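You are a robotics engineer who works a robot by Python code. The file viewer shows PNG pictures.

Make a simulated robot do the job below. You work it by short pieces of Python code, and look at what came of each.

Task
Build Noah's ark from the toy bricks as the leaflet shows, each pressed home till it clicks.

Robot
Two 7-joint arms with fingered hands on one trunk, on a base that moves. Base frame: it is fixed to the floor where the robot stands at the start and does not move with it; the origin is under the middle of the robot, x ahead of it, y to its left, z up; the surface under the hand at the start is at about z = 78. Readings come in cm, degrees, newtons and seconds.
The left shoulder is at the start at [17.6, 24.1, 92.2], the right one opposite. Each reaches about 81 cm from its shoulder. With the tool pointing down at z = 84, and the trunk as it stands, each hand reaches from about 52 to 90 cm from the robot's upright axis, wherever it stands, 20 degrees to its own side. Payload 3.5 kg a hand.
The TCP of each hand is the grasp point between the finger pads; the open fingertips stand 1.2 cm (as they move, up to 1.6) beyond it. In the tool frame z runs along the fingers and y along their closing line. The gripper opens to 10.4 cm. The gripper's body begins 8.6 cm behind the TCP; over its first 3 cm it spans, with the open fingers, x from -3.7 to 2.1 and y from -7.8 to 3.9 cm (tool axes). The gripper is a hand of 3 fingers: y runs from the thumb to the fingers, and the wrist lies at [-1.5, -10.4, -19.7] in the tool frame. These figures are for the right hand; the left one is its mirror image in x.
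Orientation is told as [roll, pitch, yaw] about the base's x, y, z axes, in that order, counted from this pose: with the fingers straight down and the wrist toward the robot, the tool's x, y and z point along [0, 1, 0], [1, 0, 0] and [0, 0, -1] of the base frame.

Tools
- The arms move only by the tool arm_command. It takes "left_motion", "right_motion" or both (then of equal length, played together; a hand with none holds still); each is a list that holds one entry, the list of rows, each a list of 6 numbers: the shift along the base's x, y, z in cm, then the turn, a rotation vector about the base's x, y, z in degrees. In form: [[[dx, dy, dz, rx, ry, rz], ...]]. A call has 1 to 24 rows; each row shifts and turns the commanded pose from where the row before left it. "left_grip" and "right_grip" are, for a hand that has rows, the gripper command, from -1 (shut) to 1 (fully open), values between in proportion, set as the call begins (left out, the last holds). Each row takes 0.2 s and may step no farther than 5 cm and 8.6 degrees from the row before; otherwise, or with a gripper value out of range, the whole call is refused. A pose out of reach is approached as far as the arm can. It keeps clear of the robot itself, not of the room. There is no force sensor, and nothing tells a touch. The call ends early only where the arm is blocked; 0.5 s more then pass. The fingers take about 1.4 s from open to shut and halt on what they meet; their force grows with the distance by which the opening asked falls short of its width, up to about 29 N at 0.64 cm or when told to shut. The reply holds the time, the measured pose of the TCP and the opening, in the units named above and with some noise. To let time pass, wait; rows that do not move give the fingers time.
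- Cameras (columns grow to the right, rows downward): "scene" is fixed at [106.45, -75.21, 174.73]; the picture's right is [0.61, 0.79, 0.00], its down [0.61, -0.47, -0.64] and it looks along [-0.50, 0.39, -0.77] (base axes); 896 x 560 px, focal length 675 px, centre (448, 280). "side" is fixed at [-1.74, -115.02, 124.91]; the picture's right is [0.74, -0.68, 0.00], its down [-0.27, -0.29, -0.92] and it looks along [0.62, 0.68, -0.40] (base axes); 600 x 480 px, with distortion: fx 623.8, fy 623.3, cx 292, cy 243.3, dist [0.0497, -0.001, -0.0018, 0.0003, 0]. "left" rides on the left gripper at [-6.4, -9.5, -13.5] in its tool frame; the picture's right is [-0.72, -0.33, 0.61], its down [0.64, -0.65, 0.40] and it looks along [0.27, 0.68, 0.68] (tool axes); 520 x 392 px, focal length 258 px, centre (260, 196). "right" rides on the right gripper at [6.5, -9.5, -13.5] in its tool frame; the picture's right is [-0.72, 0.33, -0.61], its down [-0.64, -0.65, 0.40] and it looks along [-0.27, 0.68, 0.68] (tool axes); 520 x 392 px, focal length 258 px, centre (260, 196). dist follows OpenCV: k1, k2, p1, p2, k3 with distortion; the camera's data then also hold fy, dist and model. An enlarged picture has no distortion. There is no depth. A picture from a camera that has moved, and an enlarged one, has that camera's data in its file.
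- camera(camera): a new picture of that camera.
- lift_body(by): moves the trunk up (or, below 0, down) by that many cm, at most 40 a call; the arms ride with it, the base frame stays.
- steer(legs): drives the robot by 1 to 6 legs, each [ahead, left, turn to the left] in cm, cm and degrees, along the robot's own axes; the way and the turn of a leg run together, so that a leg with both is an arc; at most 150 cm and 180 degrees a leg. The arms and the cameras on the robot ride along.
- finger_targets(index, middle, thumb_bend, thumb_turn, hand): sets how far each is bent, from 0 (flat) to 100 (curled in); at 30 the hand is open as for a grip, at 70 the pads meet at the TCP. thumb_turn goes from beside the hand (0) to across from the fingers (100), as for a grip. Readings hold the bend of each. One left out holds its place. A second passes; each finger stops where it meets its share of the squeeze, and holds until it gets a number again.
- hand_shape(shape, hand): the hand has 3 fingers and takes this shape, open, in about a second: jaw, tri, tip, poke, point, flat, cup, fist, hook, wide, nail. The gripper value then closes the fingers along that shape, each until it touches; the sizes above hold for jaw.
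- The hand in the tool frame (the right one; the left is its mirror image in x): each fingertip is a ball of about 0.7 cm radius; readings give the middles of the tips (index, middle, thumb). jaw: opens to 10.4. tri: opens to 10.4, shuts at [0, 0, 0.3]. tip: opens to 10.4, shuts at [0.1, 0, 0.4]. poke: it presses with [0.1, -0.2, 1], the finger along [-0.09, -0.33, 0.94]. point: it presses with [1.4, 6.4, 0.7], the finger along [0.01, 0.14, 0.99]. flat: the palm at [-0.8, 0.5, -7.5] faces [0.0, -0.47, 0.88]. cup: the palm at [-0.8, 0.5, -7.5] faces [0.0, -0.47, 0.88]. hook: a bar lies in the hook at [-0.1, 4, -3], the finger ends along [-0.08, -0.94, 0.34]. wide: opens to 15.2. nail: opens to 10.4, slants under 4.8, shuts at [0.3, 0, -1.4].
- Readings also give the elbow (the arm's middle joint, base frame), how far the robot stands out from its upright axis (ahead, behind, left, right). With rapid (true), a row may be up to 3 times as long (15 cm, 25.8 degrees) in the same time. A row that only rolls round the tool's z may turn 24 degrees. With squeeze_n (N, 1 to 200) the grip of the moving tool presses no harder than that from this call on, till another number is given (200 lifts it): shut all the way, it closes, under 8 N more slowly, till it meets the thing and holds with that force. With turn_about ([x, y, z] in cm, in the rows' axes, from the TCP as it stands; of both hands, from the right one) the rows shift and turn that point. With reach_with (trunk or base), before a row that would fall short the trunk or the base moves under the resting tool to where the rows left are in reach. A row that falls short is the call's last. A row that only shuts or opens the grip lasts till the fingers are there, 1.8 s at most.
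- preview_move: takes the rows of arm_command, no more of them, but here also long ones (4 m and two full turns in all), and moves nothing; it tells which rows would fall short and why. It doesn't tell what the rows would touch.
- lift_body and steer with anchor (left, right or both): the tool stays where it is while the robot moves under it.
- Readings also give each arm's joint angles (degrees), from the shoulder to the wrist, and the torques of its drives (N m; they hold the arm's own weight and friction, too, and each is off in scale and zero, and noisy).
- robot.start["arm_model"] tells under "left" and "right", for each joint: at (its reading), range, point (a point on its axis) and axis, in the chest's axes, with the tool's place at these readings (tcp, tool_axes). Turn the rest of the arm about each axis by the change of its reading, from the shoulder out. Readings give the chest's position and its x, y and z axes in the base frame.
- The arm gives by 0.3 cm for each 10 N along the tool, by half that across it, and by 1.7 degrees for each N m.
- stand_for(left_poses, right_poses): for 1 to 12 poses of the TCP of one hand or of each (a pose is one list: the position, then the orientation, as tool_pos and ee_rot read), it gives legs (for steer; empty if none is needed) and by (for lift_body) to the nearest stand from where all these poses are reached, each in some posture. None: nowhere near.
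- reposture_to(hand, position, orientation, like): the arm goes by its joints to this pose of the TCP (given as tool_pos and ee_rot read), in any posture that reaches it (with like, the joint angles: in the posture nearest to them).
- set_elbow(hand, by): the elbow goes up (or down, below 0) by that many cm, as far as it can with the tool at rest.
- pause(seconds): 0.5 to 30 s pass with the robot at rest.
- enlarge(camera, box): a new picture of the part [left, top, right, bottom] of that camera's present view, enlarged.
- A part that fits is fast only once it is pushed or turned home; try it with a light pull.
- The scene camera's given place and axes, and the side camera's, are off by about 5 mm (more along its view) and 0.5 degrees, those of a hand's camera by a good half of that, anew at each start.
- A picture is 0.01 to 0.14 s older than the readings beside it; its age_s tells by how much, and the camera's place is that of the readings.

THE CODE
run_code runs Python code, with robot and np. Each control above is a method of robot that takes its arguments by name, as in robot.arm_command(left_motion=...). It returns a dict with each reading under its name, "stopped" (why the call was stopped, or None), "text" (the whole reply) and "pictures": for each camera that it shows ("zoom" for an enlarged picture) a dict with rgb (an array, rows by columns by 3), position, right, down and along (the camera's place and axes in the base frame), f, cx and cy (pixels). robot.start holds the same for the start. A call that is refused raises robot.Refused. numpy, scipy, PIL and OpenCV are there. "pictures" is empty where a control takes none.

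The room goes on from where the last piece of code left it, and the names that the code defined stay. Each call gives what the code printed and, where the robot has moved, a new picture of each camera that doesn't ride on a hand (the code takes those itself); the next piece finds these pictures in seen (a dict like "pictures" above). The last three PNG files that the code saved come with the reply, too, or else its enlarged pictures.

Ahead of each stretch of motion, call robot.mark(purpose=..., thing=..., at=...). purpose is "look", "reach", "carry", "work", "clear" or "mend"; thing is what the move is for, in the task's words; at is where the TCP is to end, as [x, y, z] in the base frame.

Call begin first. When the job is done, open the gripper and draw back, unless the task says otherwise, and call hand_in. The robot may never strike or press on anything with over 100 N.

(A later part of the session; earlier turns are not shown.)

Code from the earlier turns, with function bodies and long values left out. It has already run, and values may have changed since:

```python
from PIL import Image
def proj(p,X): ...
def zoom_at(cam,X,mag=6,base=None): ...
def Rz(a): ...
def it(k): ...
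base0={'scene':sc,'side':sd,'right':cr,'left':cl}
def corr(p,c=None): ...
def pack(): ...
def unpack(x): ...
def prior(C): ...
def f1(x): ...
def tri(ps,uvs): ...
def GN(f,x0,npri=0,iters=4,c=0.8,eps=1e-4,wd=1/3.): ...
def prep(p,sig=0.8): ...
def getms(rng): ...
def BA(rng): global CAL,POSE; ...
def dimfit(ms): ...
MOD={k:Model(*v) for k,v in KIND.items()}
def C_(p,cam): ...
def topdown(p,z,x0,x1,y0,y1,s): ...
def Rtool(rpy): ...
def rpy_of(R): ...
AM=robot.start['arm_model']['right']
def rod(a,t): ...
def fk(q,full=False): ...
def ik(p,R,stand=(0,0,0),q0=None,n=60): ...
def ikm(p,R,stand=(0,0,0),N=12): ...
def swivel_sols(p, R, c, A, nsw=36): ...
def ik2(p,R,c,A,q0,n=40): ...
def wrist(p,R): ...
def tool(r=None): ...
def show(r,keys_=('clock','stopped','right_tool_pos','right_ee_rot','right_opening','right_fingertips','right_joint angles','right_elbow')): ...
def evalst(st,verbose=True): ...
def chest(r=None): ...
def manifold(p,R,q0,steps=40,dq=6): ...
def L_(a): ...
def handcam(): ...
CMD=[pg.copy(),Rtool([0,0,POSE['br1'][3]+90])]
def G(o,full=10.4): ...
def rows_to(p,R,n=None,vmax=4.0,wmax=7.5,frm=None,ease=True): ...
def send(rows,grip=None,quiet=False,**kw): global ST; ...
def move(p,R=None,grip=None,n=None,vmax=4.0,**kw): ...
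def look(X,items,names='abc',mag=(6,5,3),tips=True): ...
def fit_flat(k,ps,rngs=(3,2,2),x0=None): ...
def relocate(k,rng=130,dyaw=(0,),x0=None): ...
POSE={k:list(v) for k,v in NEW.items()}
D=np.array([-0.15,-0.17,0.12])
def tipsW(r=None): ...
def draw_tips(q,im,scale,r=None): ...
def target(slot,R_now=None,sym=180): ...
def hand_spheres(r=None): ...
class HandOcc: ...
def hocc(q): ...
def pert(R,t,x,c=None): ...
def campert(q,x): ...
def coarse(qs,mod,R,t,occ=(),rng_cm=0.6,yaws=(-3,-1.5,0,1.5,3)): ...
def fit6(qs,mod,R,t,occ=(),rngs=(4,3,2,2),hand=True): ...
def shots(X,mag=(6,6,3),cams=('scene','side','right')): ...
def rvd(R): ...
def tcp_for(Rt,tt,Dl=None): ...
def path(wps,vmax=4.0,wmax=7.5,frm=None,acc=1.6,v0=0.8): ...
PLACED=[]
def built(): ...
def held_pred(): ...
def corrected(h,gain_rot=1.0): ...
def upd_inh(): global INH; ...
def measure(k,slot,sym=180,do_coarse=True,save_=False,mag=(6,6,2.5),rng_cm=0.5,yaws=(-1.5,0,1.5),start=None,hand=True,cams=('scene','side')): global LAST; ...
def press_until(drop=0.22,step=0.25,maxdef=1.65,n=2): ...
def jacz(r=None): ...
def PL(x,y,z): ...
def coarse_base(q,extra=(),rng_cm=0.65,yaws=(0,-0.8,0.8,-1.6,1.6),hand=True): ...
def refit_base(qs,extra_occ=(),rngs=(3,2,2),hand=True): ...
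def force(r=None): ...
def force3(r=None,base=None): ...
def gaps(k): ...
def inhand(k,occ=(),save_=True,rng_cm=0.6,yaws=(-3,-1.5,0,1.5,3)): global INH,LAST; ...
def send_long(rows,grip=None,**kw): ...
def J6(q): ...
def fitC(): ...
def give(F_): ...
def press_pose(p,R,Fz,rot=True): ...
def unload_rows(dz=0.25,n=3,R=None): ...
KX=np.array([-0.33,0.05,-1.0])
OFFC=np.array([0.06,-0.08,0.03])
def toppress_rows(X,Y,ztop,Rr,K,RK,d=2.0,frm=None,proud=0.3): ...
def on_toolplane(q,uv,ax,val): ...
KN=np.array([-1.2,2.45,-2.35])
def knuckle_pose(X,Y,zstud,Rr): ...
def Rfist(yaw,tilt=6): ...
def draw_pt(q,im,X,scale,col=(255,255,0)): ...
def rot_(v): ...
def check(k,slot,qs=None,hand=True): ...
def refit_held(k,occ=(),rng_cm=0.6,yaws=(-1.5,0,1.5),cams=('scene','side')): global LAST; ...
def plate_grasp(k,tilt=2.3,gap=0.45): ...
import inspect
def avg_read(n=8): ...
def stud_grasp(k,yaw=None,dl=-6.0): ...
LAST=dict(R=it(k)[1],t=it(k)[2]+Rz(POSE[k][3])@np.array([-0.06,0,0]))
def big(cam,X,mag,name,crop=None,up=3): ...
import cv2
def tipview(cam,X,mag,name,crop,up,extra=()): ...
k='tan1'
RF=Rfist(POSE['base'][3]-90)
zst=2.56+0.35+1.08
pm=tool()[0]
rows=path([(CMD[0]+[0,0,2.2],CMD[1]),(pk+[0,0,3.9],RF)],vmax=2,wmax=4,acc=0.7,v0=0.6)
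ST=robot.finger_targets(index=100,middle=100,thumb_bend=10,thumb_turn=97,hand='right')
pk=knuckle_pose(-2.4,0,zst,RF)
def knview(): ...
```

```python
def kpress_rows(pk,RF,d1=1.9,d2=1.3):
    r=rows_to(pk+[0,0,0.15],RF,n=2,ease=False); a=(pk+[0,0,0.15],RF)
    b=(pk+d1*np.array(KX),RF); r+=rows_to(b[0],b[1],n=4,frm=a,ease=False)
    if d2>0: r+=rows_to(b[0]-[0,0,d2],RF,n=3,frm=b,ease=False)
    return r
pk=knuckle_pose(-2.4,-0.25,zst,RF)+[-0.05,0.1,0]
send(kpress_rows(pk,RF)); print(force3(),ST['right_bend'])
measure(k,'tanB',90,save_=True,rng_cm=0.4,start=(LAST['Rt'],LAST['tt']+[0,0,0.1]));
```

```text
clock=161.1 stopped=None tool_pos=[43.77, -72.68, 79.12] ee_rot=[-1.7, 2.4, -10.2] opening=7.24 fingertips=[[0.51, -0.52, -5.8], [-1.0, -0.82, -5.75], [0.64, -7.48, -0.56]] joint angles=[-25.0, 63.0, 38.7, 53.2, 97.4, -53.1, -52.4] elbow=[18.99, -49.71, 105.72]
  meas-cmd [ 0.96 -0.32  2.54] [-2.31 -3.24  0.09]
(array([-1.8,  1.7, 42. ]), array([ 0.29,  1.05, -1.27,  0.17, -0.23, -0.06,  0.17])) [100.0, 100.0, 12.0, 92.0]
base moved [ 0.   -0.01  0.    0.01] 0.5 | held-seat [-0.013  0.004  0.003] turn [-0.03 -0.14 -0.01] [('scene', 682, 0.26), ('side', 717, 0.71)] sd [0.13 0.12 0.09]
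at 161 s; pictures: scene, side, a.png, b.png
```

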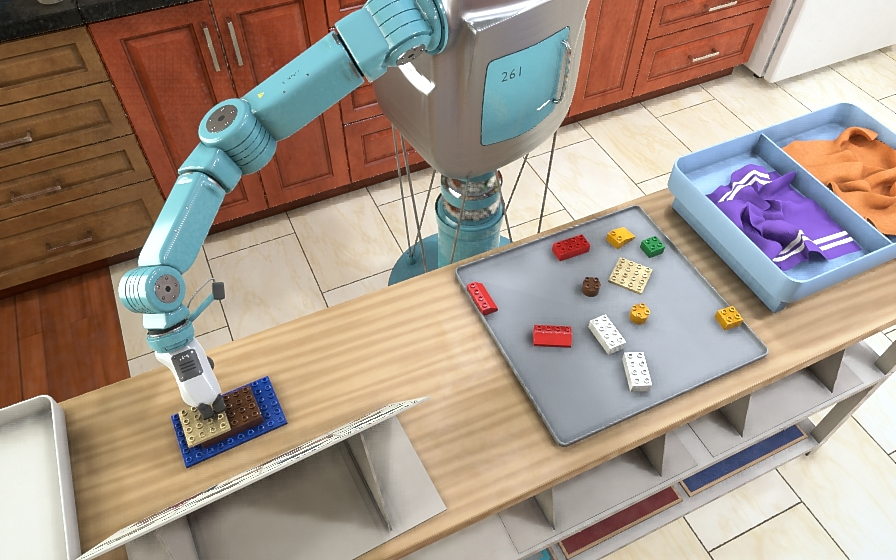

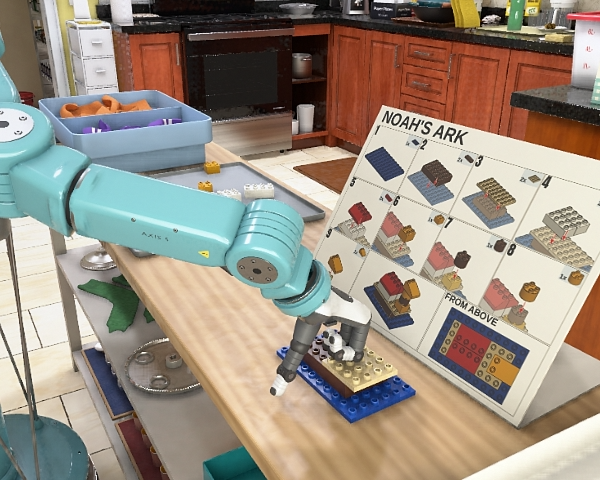

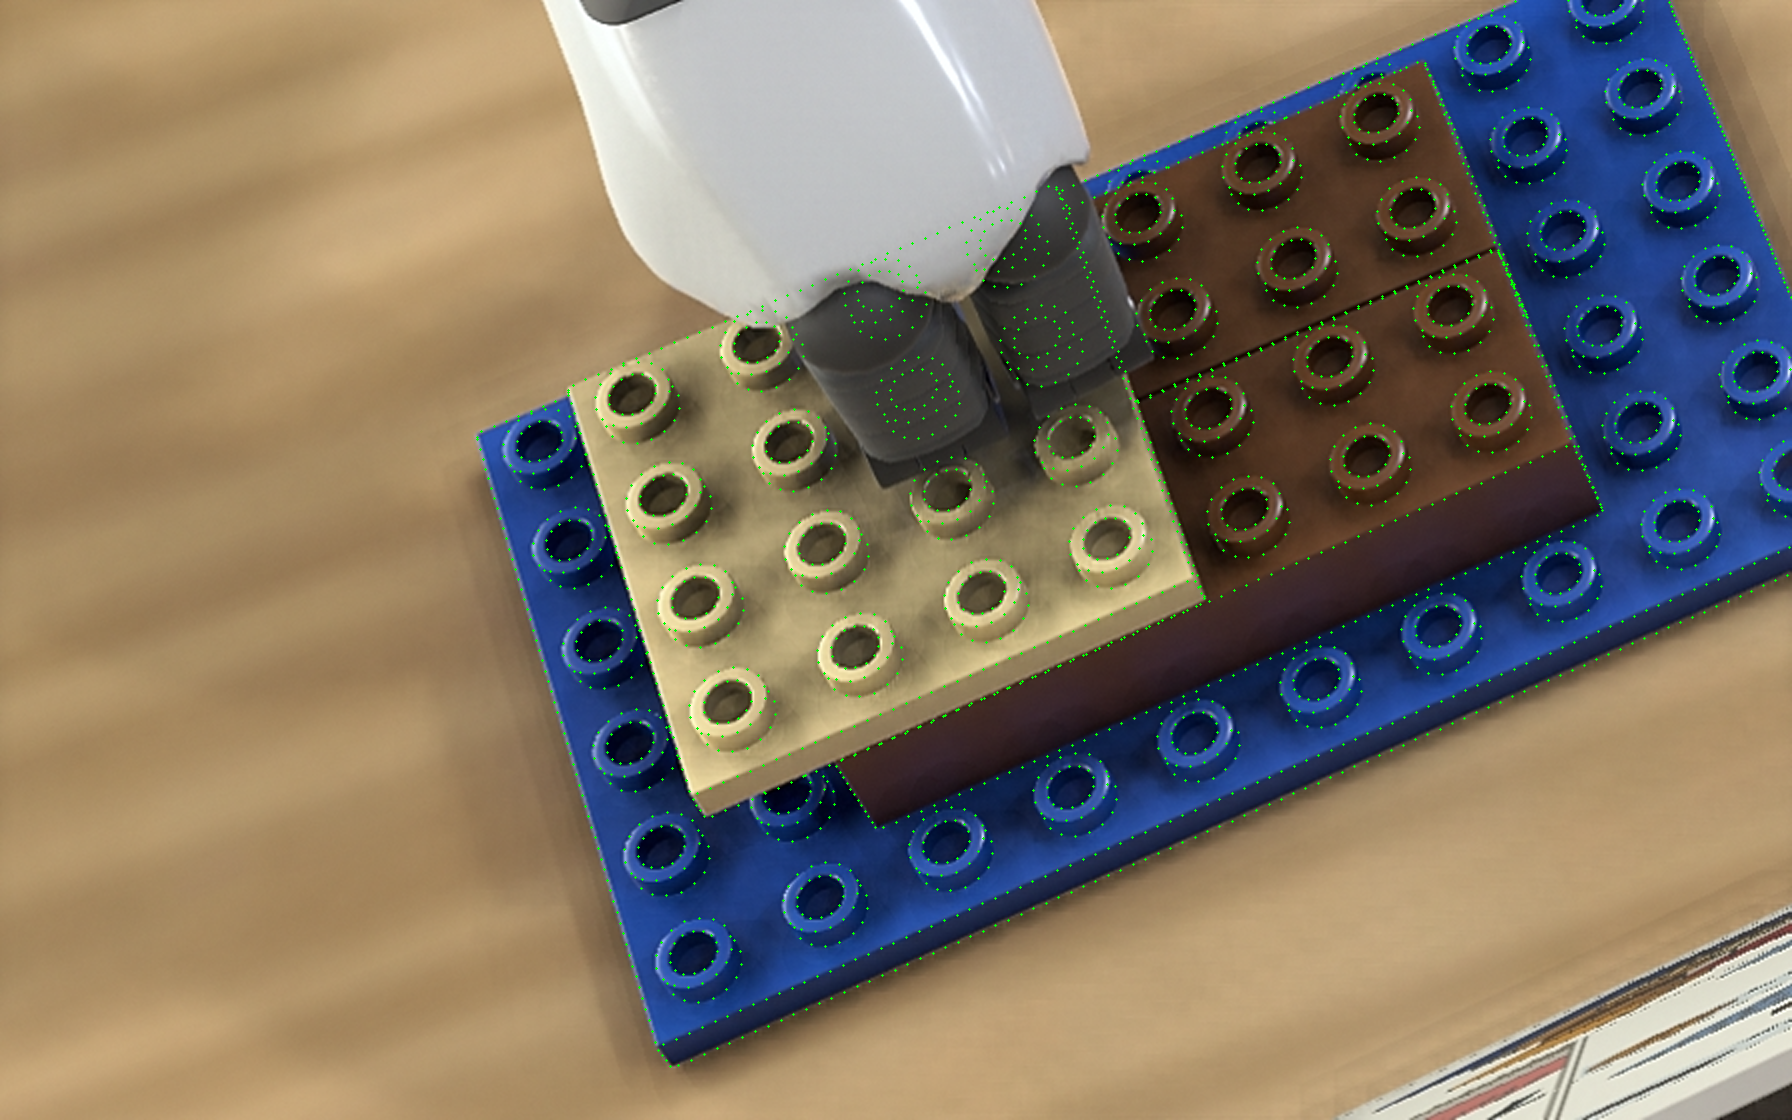

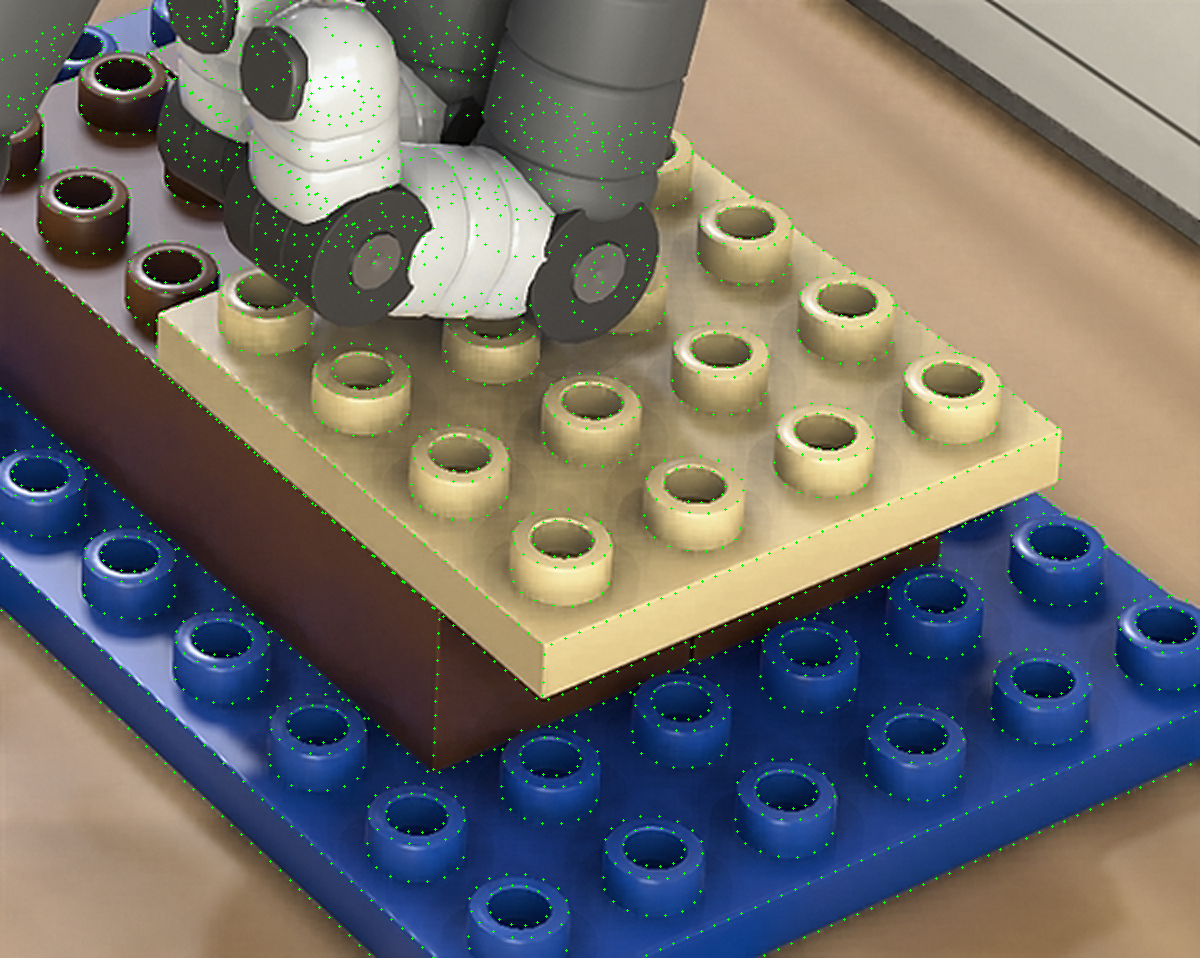

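```python
PLACED.append(('tan1','tanB'))
k='tan2'; x,err,sco,pic=relocate(k,rng=30,dyaw=(-2,0,2)); print(x,err,sco); POSE[k]=x
c=np.array(POSE[k][:3])+D; Rg=Rtool([0,0.3,POSE[k][3]])
pg=c+Rz(POSE[k][3])@np.array([0.0,-0.05,0.5])
robot.mark(purpose='clear',thing='tan 4x4 plate',at=L_(pk+[1,2,6.5]))
R0=Rtool([0,0,-8])
r=rows_to(pk+1.9*np.array(KX),RF,n=1)+rows_to(pk+[0,0,0.3],RF,n=2,frm=(pk+1.9*np.array(KX),RF),ease=False)
r+=path([(pk+[0,0,3],RF),(pk+[1,2.5,6.5],R0)],frm=(pk+[0,0,0.3],RF),vmax=2.5,acc=0.8,v0=1.2)
send(r)
robot.mark(purpose='reach',thing='second tan 4x4 plate',at=L_(pg))
ST=robot.hand_shape(shape='nail',hand='right')
Rm=Rtool([0,0,5])
rows=path([(np.array([51,-45,88.]),Rm),(pg+[-1,-3,6.5],Rg),(pg+[0,0,3.5],Rg),(pg-OFFC+[0,0,1.05],Rg)],vmax=4.7,acc=1.4,v0=0.7); print(len(rows))
send_long(rows,G(5.7),squeeze_n=8); gaps(k); t0=np.array(ST['right_joint torques'])
X=np.array(POSE[k][:3])+[0,0,1]
tipview('side',X,6,'a',(130,80),5); tipview('right',X,2.5,'b',None,2); tipview('scene',X,6,'c',(260,170),3)
```

```text
[65.11371895  0.27188297 78.17218859 23.45847477] 0.2499454992784006 6.234773450626429
clock=163.3 stopped=None tool_pos=[44.24, -69.87, 86.33] ee_rot=[0.0, -0.1, -7.8] opening=7.24 fingertips=[[0.51, -0.52, -5.8], [-1.03, -0.71, -5.69], [0.64, -7.48, -0.56]] joint angles=[-40.6, 59.5, 59.7, 72.6, 93.0, -60.0, -40.9] elbow=[15.02, -49.01, 107.17]
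  meas-cmd [-0.2   0.09  0.05] [-0.01 -0.1  -7.8 ]
20
clock=168.8 stopped=None tool_pos=[64.95, 0.08, 79.86] ee_rot=[0.1, 0.4, 23.1] opening=5.71 fingertips=[[0.02, 3.48, -0.7], [-0.88, -0.35, -4.7], [0.02, -3.64, -0.81]] joint angles=[39.7, 15.3, -52.3, 105.1, 14.5, -79.8, 34.2] elbow=[40.89, -27.61, 92.07]
  meas-cmd [ 0.03 -0.06  0.05] [ 0.    0.12 -8.36]
tips in brick frame [[3.43, -0.5, 2.24], [-0.46, -0.84, 6.27], [-3.61, 0.53, 2.4]]
at 169 s; pictures: scene, side, a.png, b.png, c.png
```

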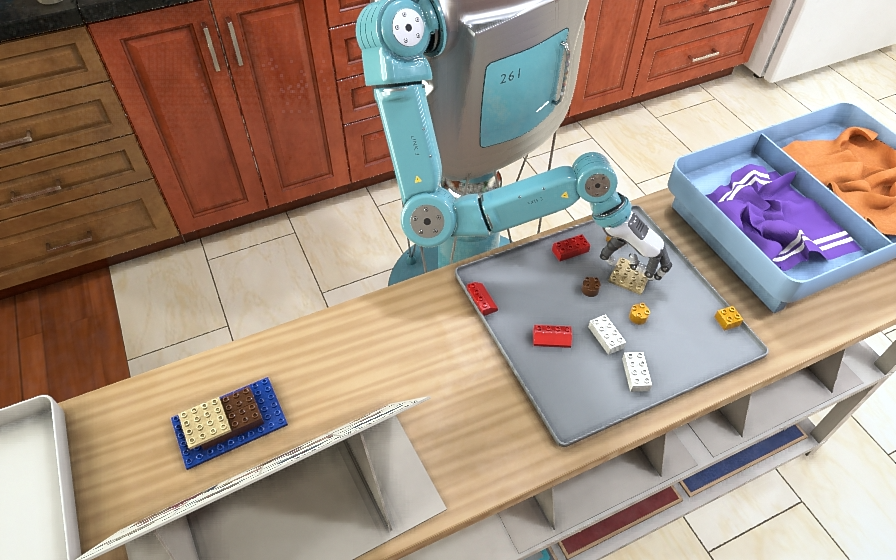

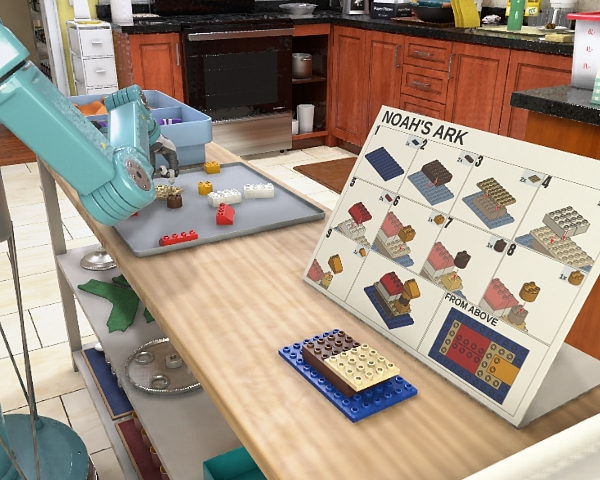

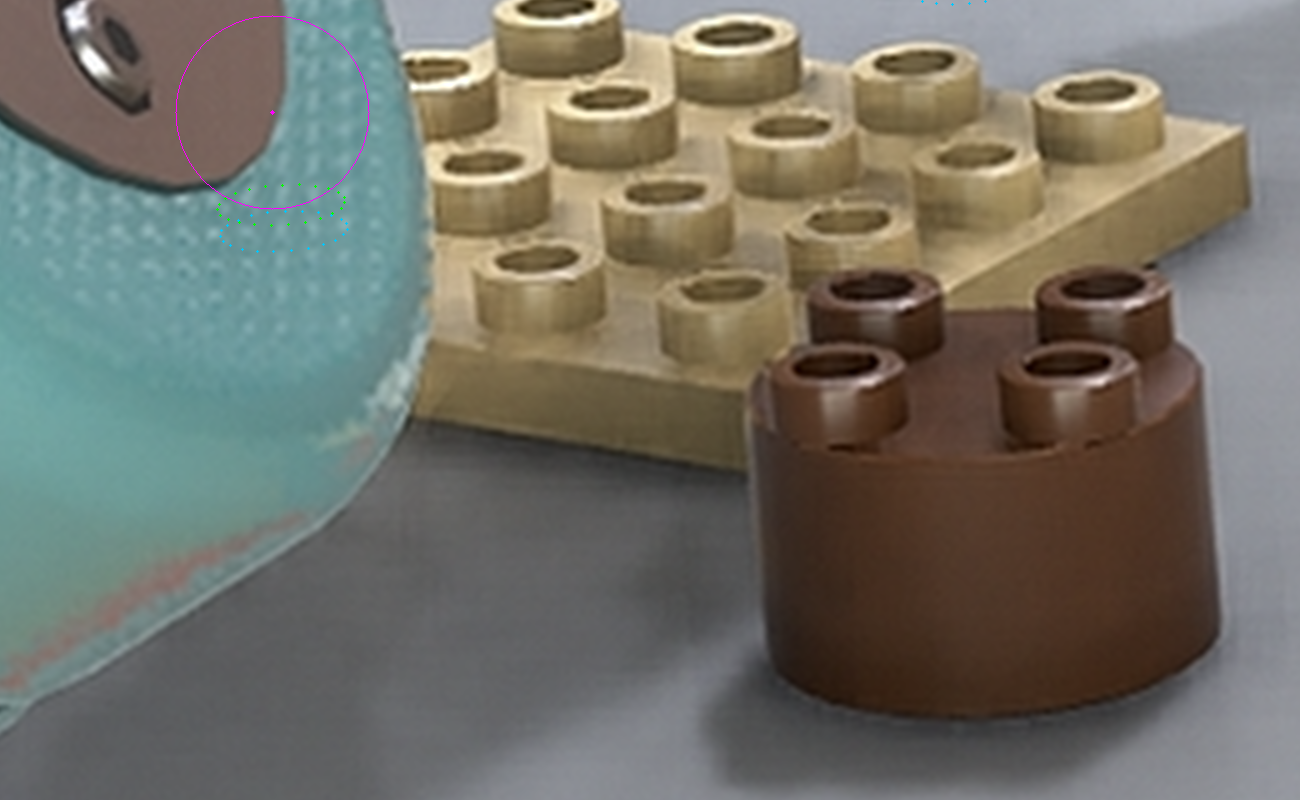

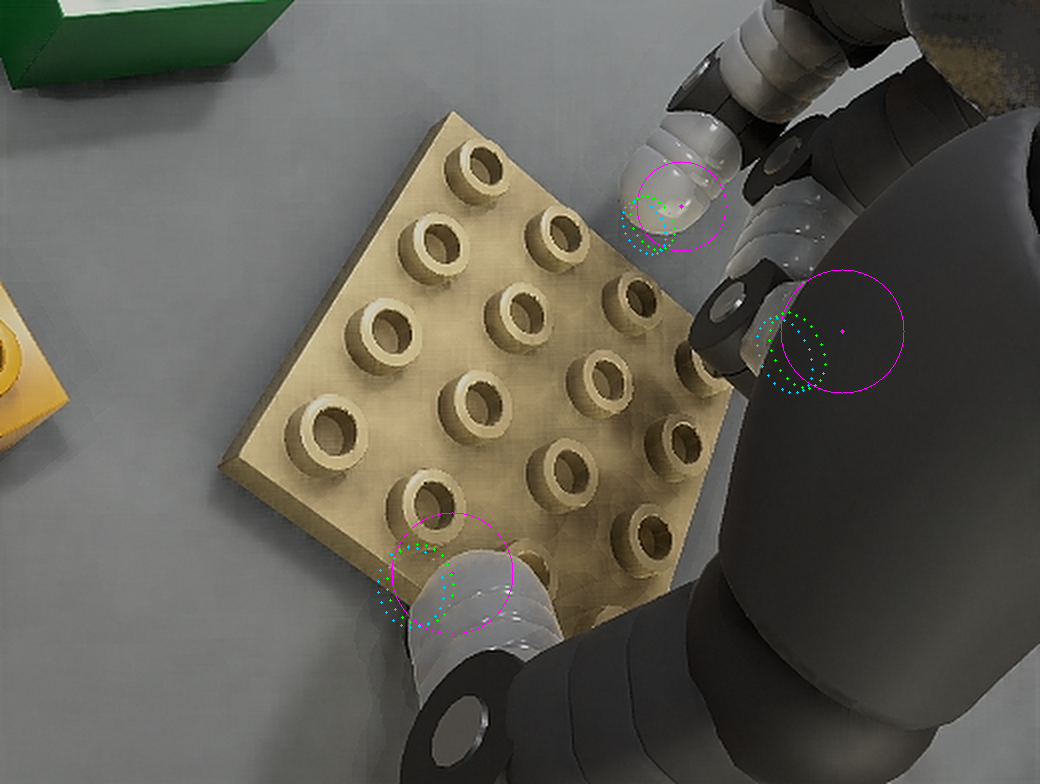

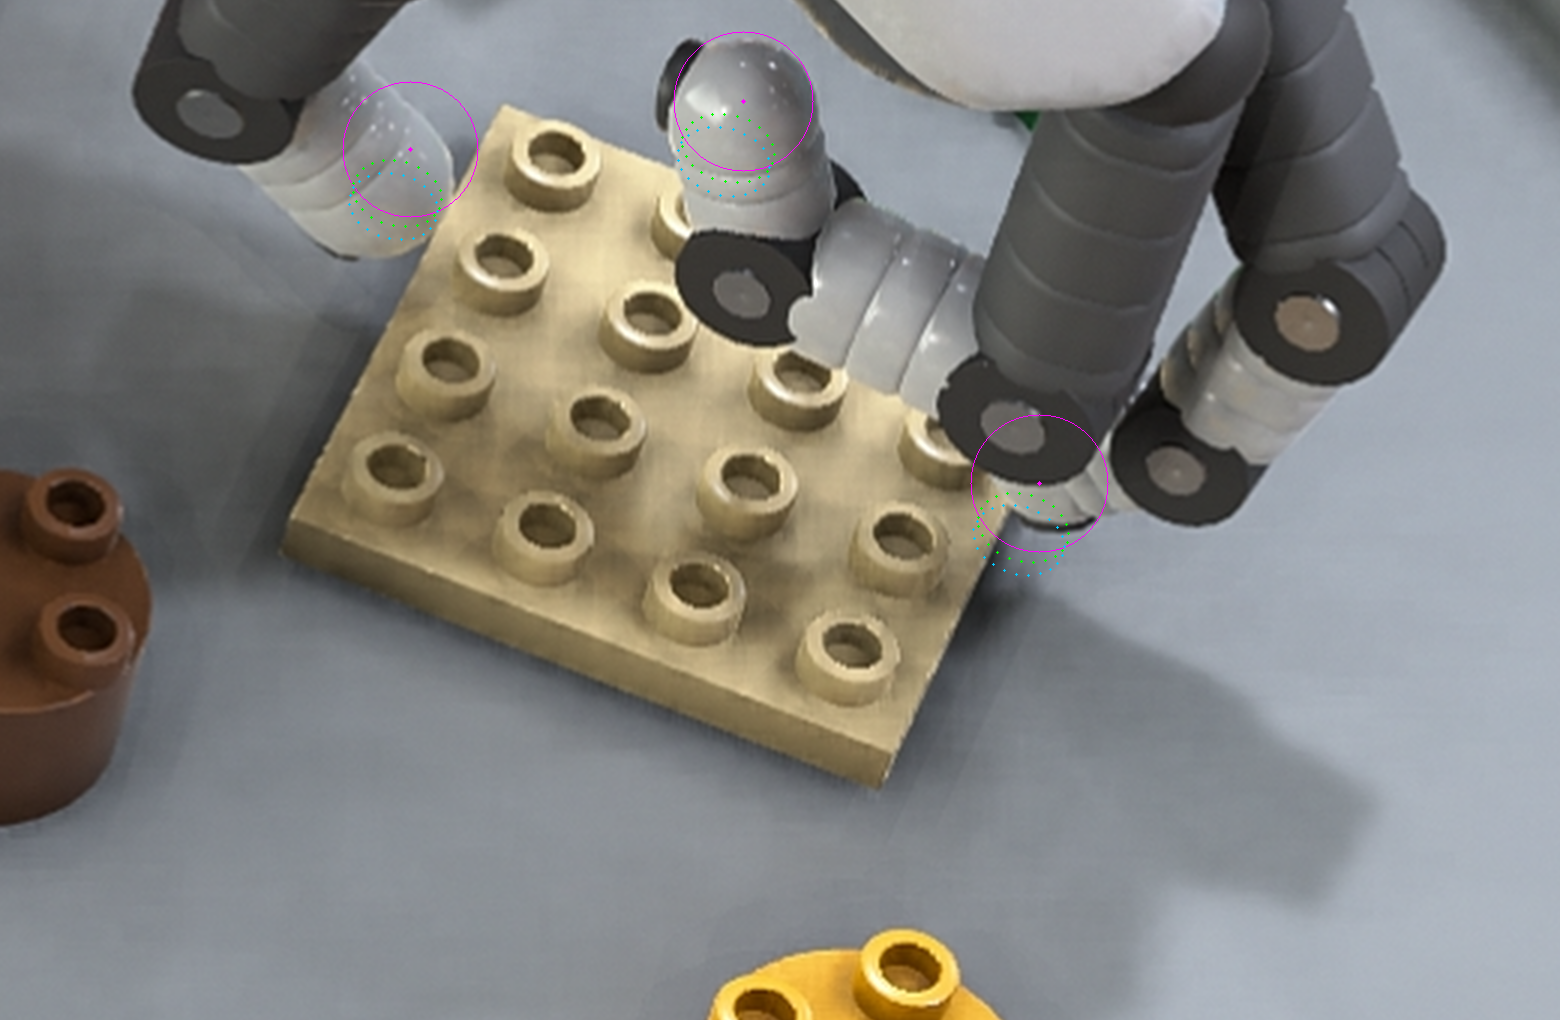

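```python
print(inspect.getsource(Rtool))
R0=np.array([[0,1,0],[1,0,0],[0,0,-1.]])
print(rvd(tool()[1]@CMD[1].T))
import types,dis
used=set()
def names(co):
    for i in dis.get_instructions(co):
        if i.opname=='LOAD_GLOBAL': used.add(i.argval)
    for c_ in co.co_consts:
        if isinstance(c_,types.CodeType): names(c_)
for n_,v_ in list(globals().items()):
    if isinstance(v_,types.FunctionType) and v_.__globals__ is globals(): names(v_.__code__)
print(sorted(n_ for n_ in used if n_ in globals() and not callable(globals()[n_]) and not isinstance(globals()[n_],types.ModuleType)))
gaps(k)
X=np.array(POSE[k][:3])+[0,0,1]
tipview('right',X,2.5,'b',None,2); tipview('scene',X,6,'c',(260,170),3)
```

```text
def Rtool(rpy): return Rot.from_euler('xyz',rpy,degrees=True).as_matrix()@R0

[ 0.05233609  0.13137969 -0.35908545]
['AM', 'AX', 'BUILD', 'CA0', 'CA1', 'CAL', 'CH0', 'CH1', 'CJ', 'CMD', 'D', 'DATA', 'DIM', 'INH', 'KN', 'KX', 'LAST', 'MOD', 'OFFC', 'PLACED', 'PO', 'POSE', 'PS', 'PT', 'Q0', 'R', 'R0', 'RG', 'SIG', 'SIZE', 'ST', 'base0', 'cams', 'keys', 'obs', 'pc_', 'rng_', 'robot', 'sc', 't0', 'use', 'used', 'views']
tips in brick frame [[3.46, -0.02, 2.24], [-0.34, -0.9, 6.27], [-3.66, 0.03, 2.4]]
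at 169 s; pictures: b.png, c.png
```

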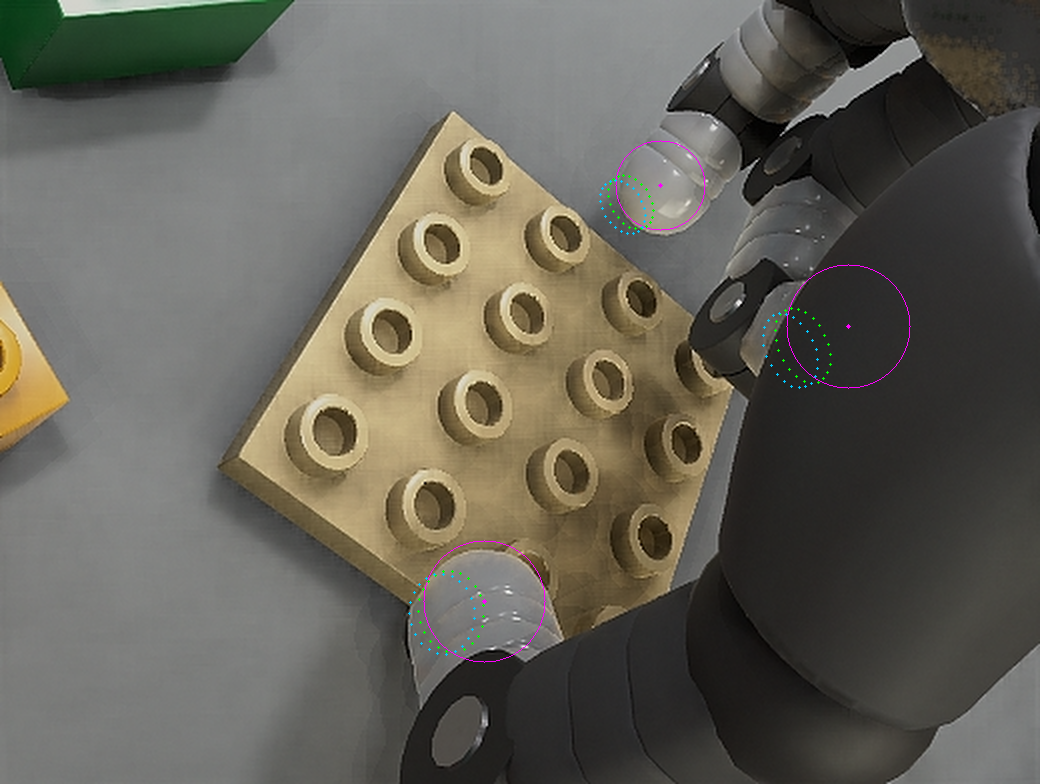

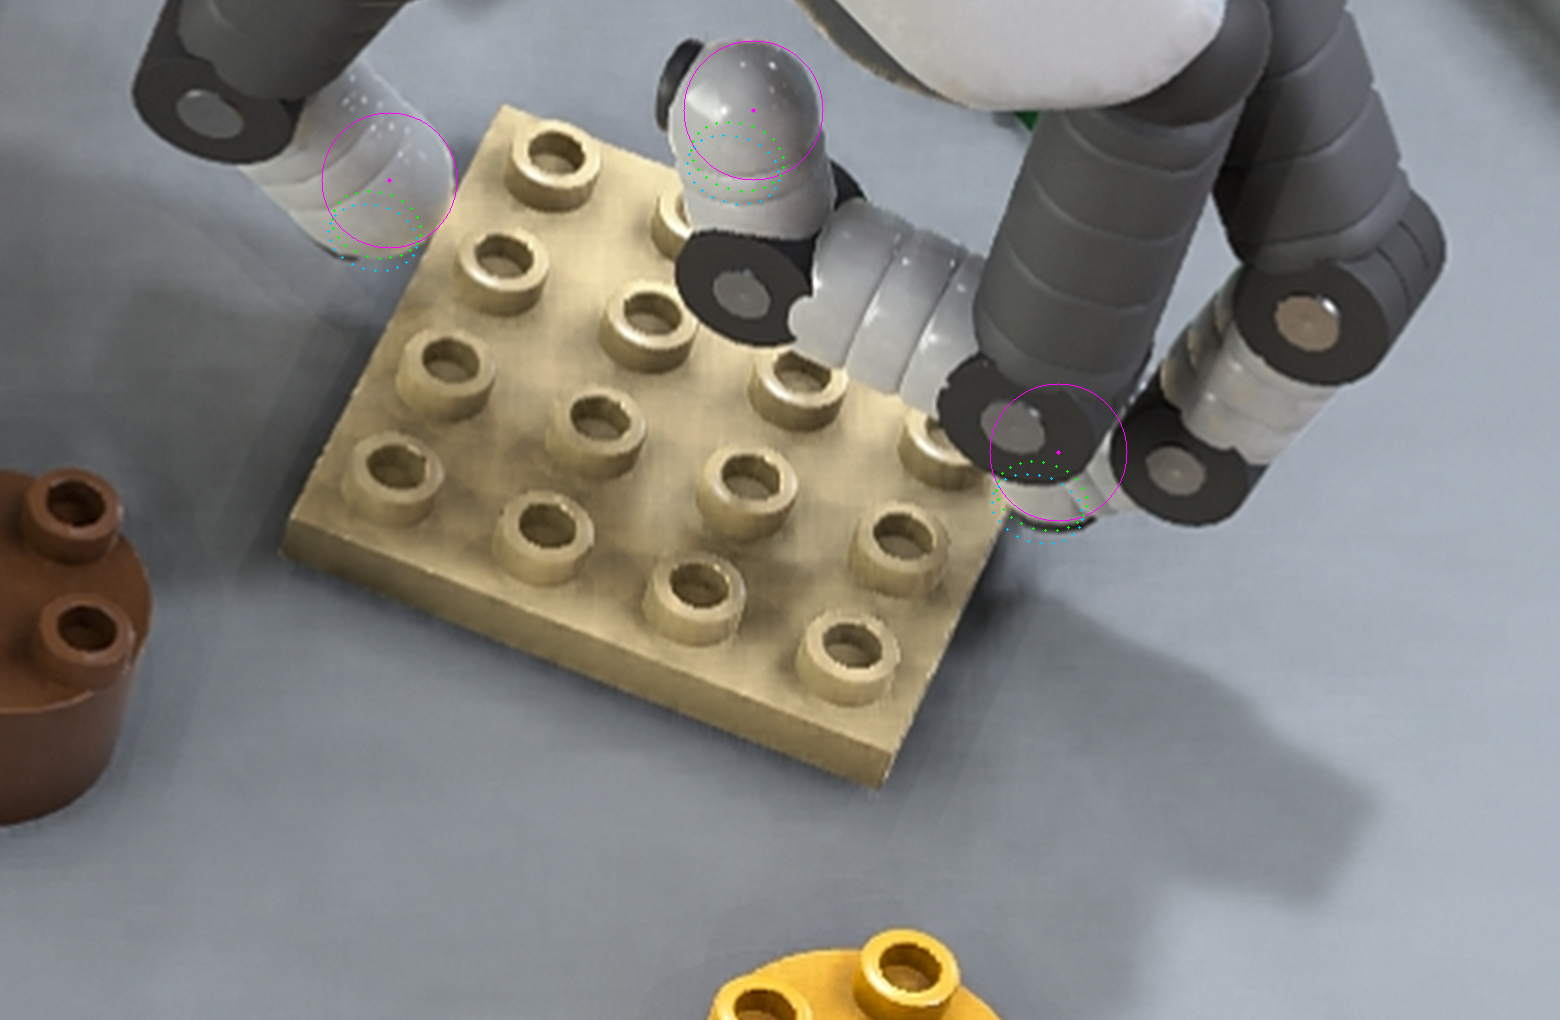

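```python
dv=Rz(POSE[k][3])@np.array([0.08,0,0])
send([L_(np.r_[dv+[0,0,-0.45],0,0,0.3]),[0,0,-0.4,0,0,0],[0,0,-0.25,0,0,0],[0,0,-0.18,0,0,0]]); gaps(k); print(force3())
send([[0]*6],G(4.9),squeeze_n=10); gaps(k); print(force3())
tipview('right',X,2.5,'b',None,2); tipview('scene',X,6,'c',(260,170),3)
```

```text
clock=169.9 stopped=None tool_pos=[64.97, -0.01, 78.62] ee_rot=[0.0, 0.3, 23.6] opening=5.7 fingertips=[[0.0, 3.58, -0.65], [-0.88, -0.35, -4.7], [0.02, -3.64, -0.81]] joint angles=[39.0, 15.6, -52.6, 103.5, 14.3, -77.3, 33.6] elbow=[40.63, -27.63, 92.24]
  meas-cmd [-0.03 -0.18  0.09] [-0.    0.   -0.16]
tips in brick frame [[3.54, -0.1, 0.96], [-0.36, -0.99, 5.03], [-3.67, -0.09, 1.16]]
(array([0.7, 0.2, 1.9]), array([ 0.44, -0.32, -0.11, -0.19,  0.04, -0.08, -0.05]))
clock=170.7 stopped=None tool_pos=[65.02, -0.12, 78.69] ee_rot=[0.0, 0.3, 23.6] opening=5.62 fingertips=[[0.01, 3.45, -0.87], [-0.94, -0.39, -5.11], [0.01, -3.52, -0.75]] joint angles=[39.0, 15.6, -52.6, 103.6, 14.3, -77.3, 33.6] elbow=[40.63, -27.63, 92.24]
  meas-cmd [ 0.02 -0.29  0.16] [-0.    0.   -0.16]
tips in brick frame [[3.42, -0.21, 1.25], [-0.4, -1.17, 5.51], [-3.55, -0.22, 1.17]]
(array([1.1, 0.4, 3. ]), array([ 0.72, -0.68, -0.06, -0.35,  0.05, -0.18,  0.05]))
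at 171 s; pictures: scene, side, b.png, c.png
```

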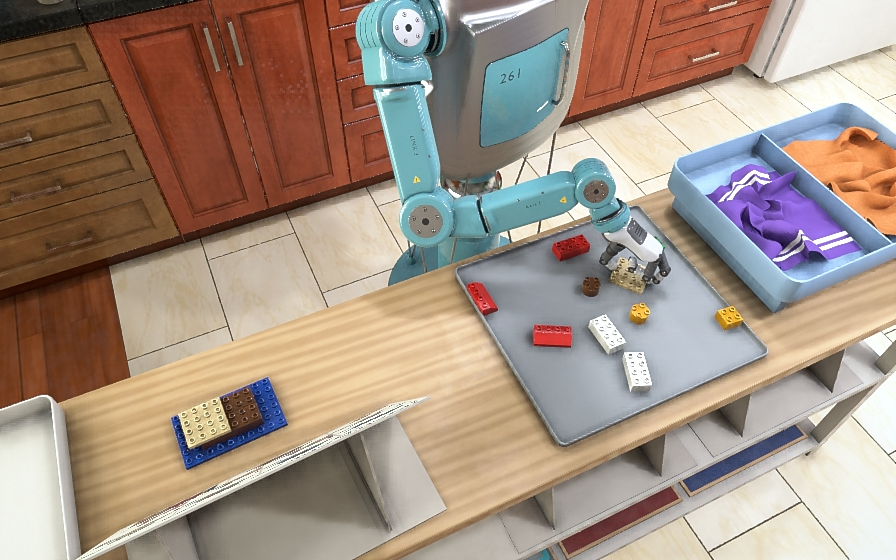

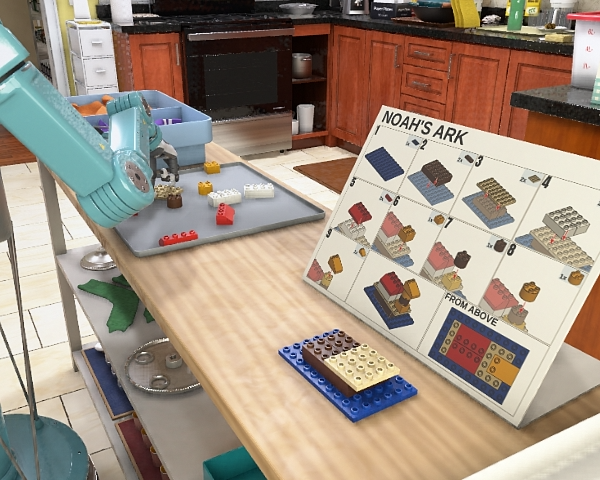

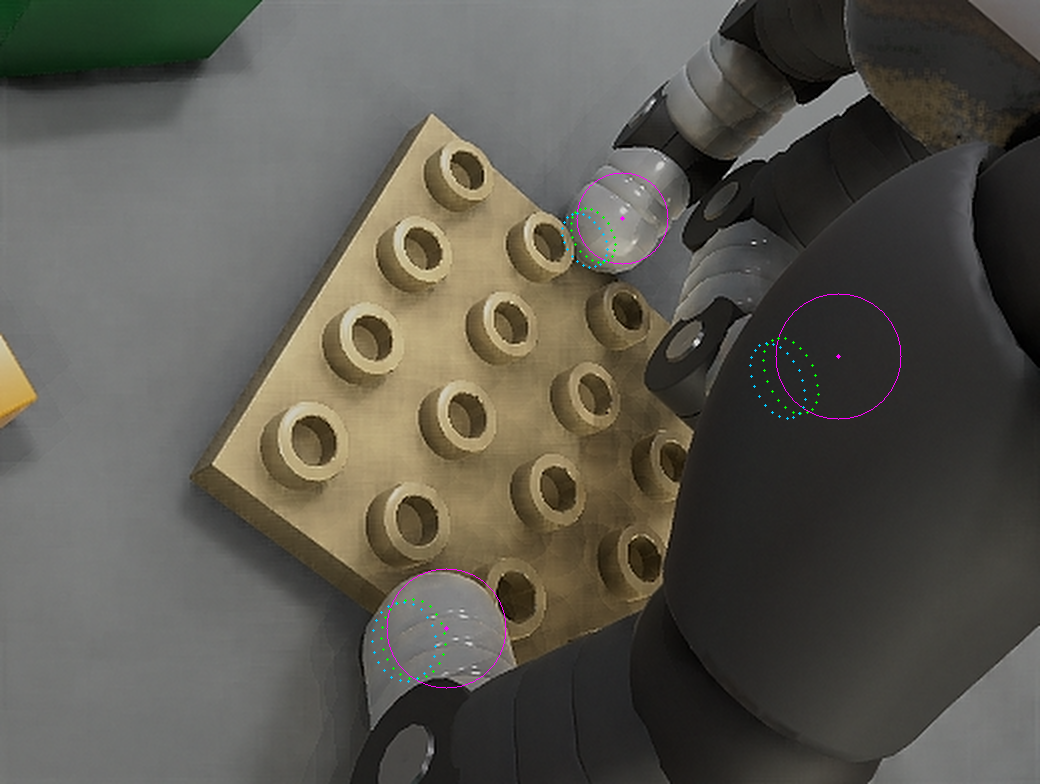

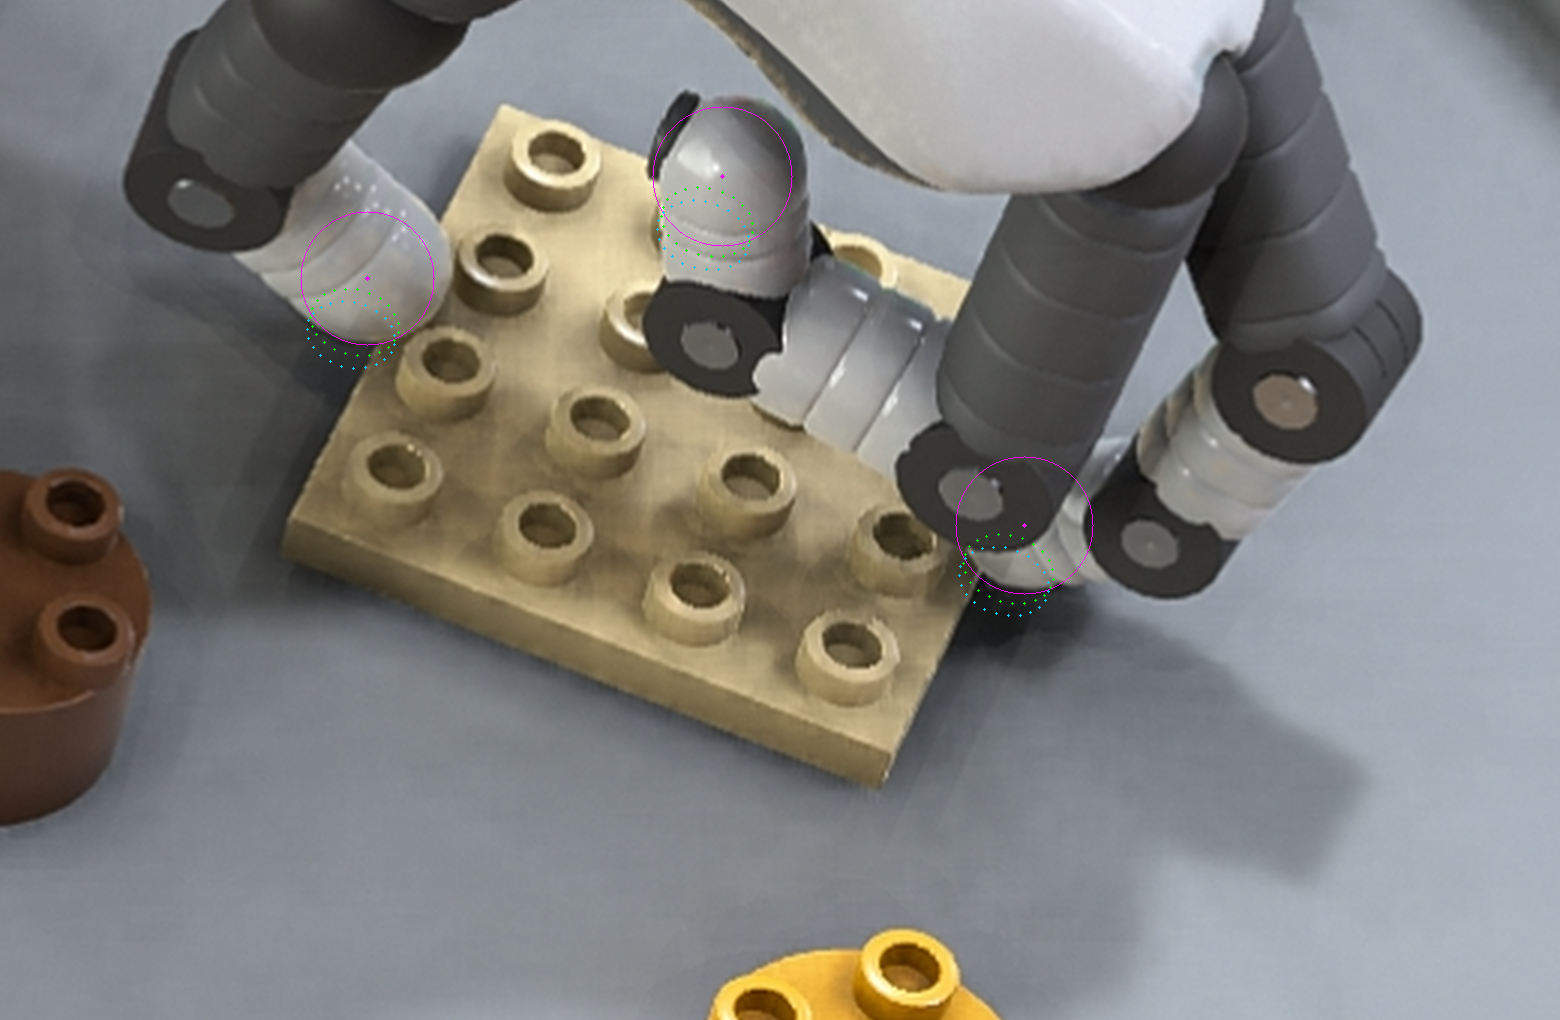

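```python
robot.mark(purpose='carry',thing='second tan 4x4 plate',at=L_(PL(3.2,0,3.7)))
send([[0,0.02,0.08,0,0,0]]*4); gaps(k); print(force3())
def fit_held(k,cams=('scene','right'),start=None,occ=()):
    global LAST
    R_,t_=start or held_pred(); qs=shots(t_+[0,0,0.8],(6,6,2.5),cams)
    R_,t_,info,sd_=fit6(qs,MOD[k],R_,t_,occ=occ); LAST=dict(R=R_,t=t_,qs=qs); return R_,t_,info,sd_
R_,t_,info,sd_=fit_held(k,('scene','side'),it(k)[1:],occ=[it('rb')]); print(np.round(t_-it(k)[2],2),np.round(rvd(R_@it(k)[1].T),2),info,np.round(sd_,2))
tipview('right',X,2.5,'b',None,2); tipview('scene',X,6,'c',(260,170),3)
```

```text
clock=172.0 stopped=None tool_pos=[64.92, 0.1, 78.83] ee_rot=[0.1, 0.4, 23.7] opening=5.58 fingertips=[[0.01, 3.45, -0.87], [-0.85, -0.21, -5.55], [0.0, -3.51, -0.96]] joint angles=[39.2, 15.3, -52.6, 103.8, 14.3, -78.0, 33.6] elbow=[40.55, -27.64, 91.99]
  meas-cmd [-0.08 -0.15 -0.02] [ 0.05  0.13 -0.06]
tips in brick frame [[3.42, 0.04, 1.38], [-0.21, -0.84, 6.09], [-3.54, -0.0, 1.52]]
(array([-0.4, -0.8,  0.3]), array([ 0.63, -0.88,  0.03, -0.37,  0.02, -0.19, -0.04]))
[-0.01 -0.03  0.03] [-0.33 -0.6  -0.3 ] [('scene', 550, 0.98), ('side', 499, 0.95)] [0.01 0.01 0.01 0.23 0.25 0.21]
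at 172 s; pictures: scene, side, b.png, c.png
```

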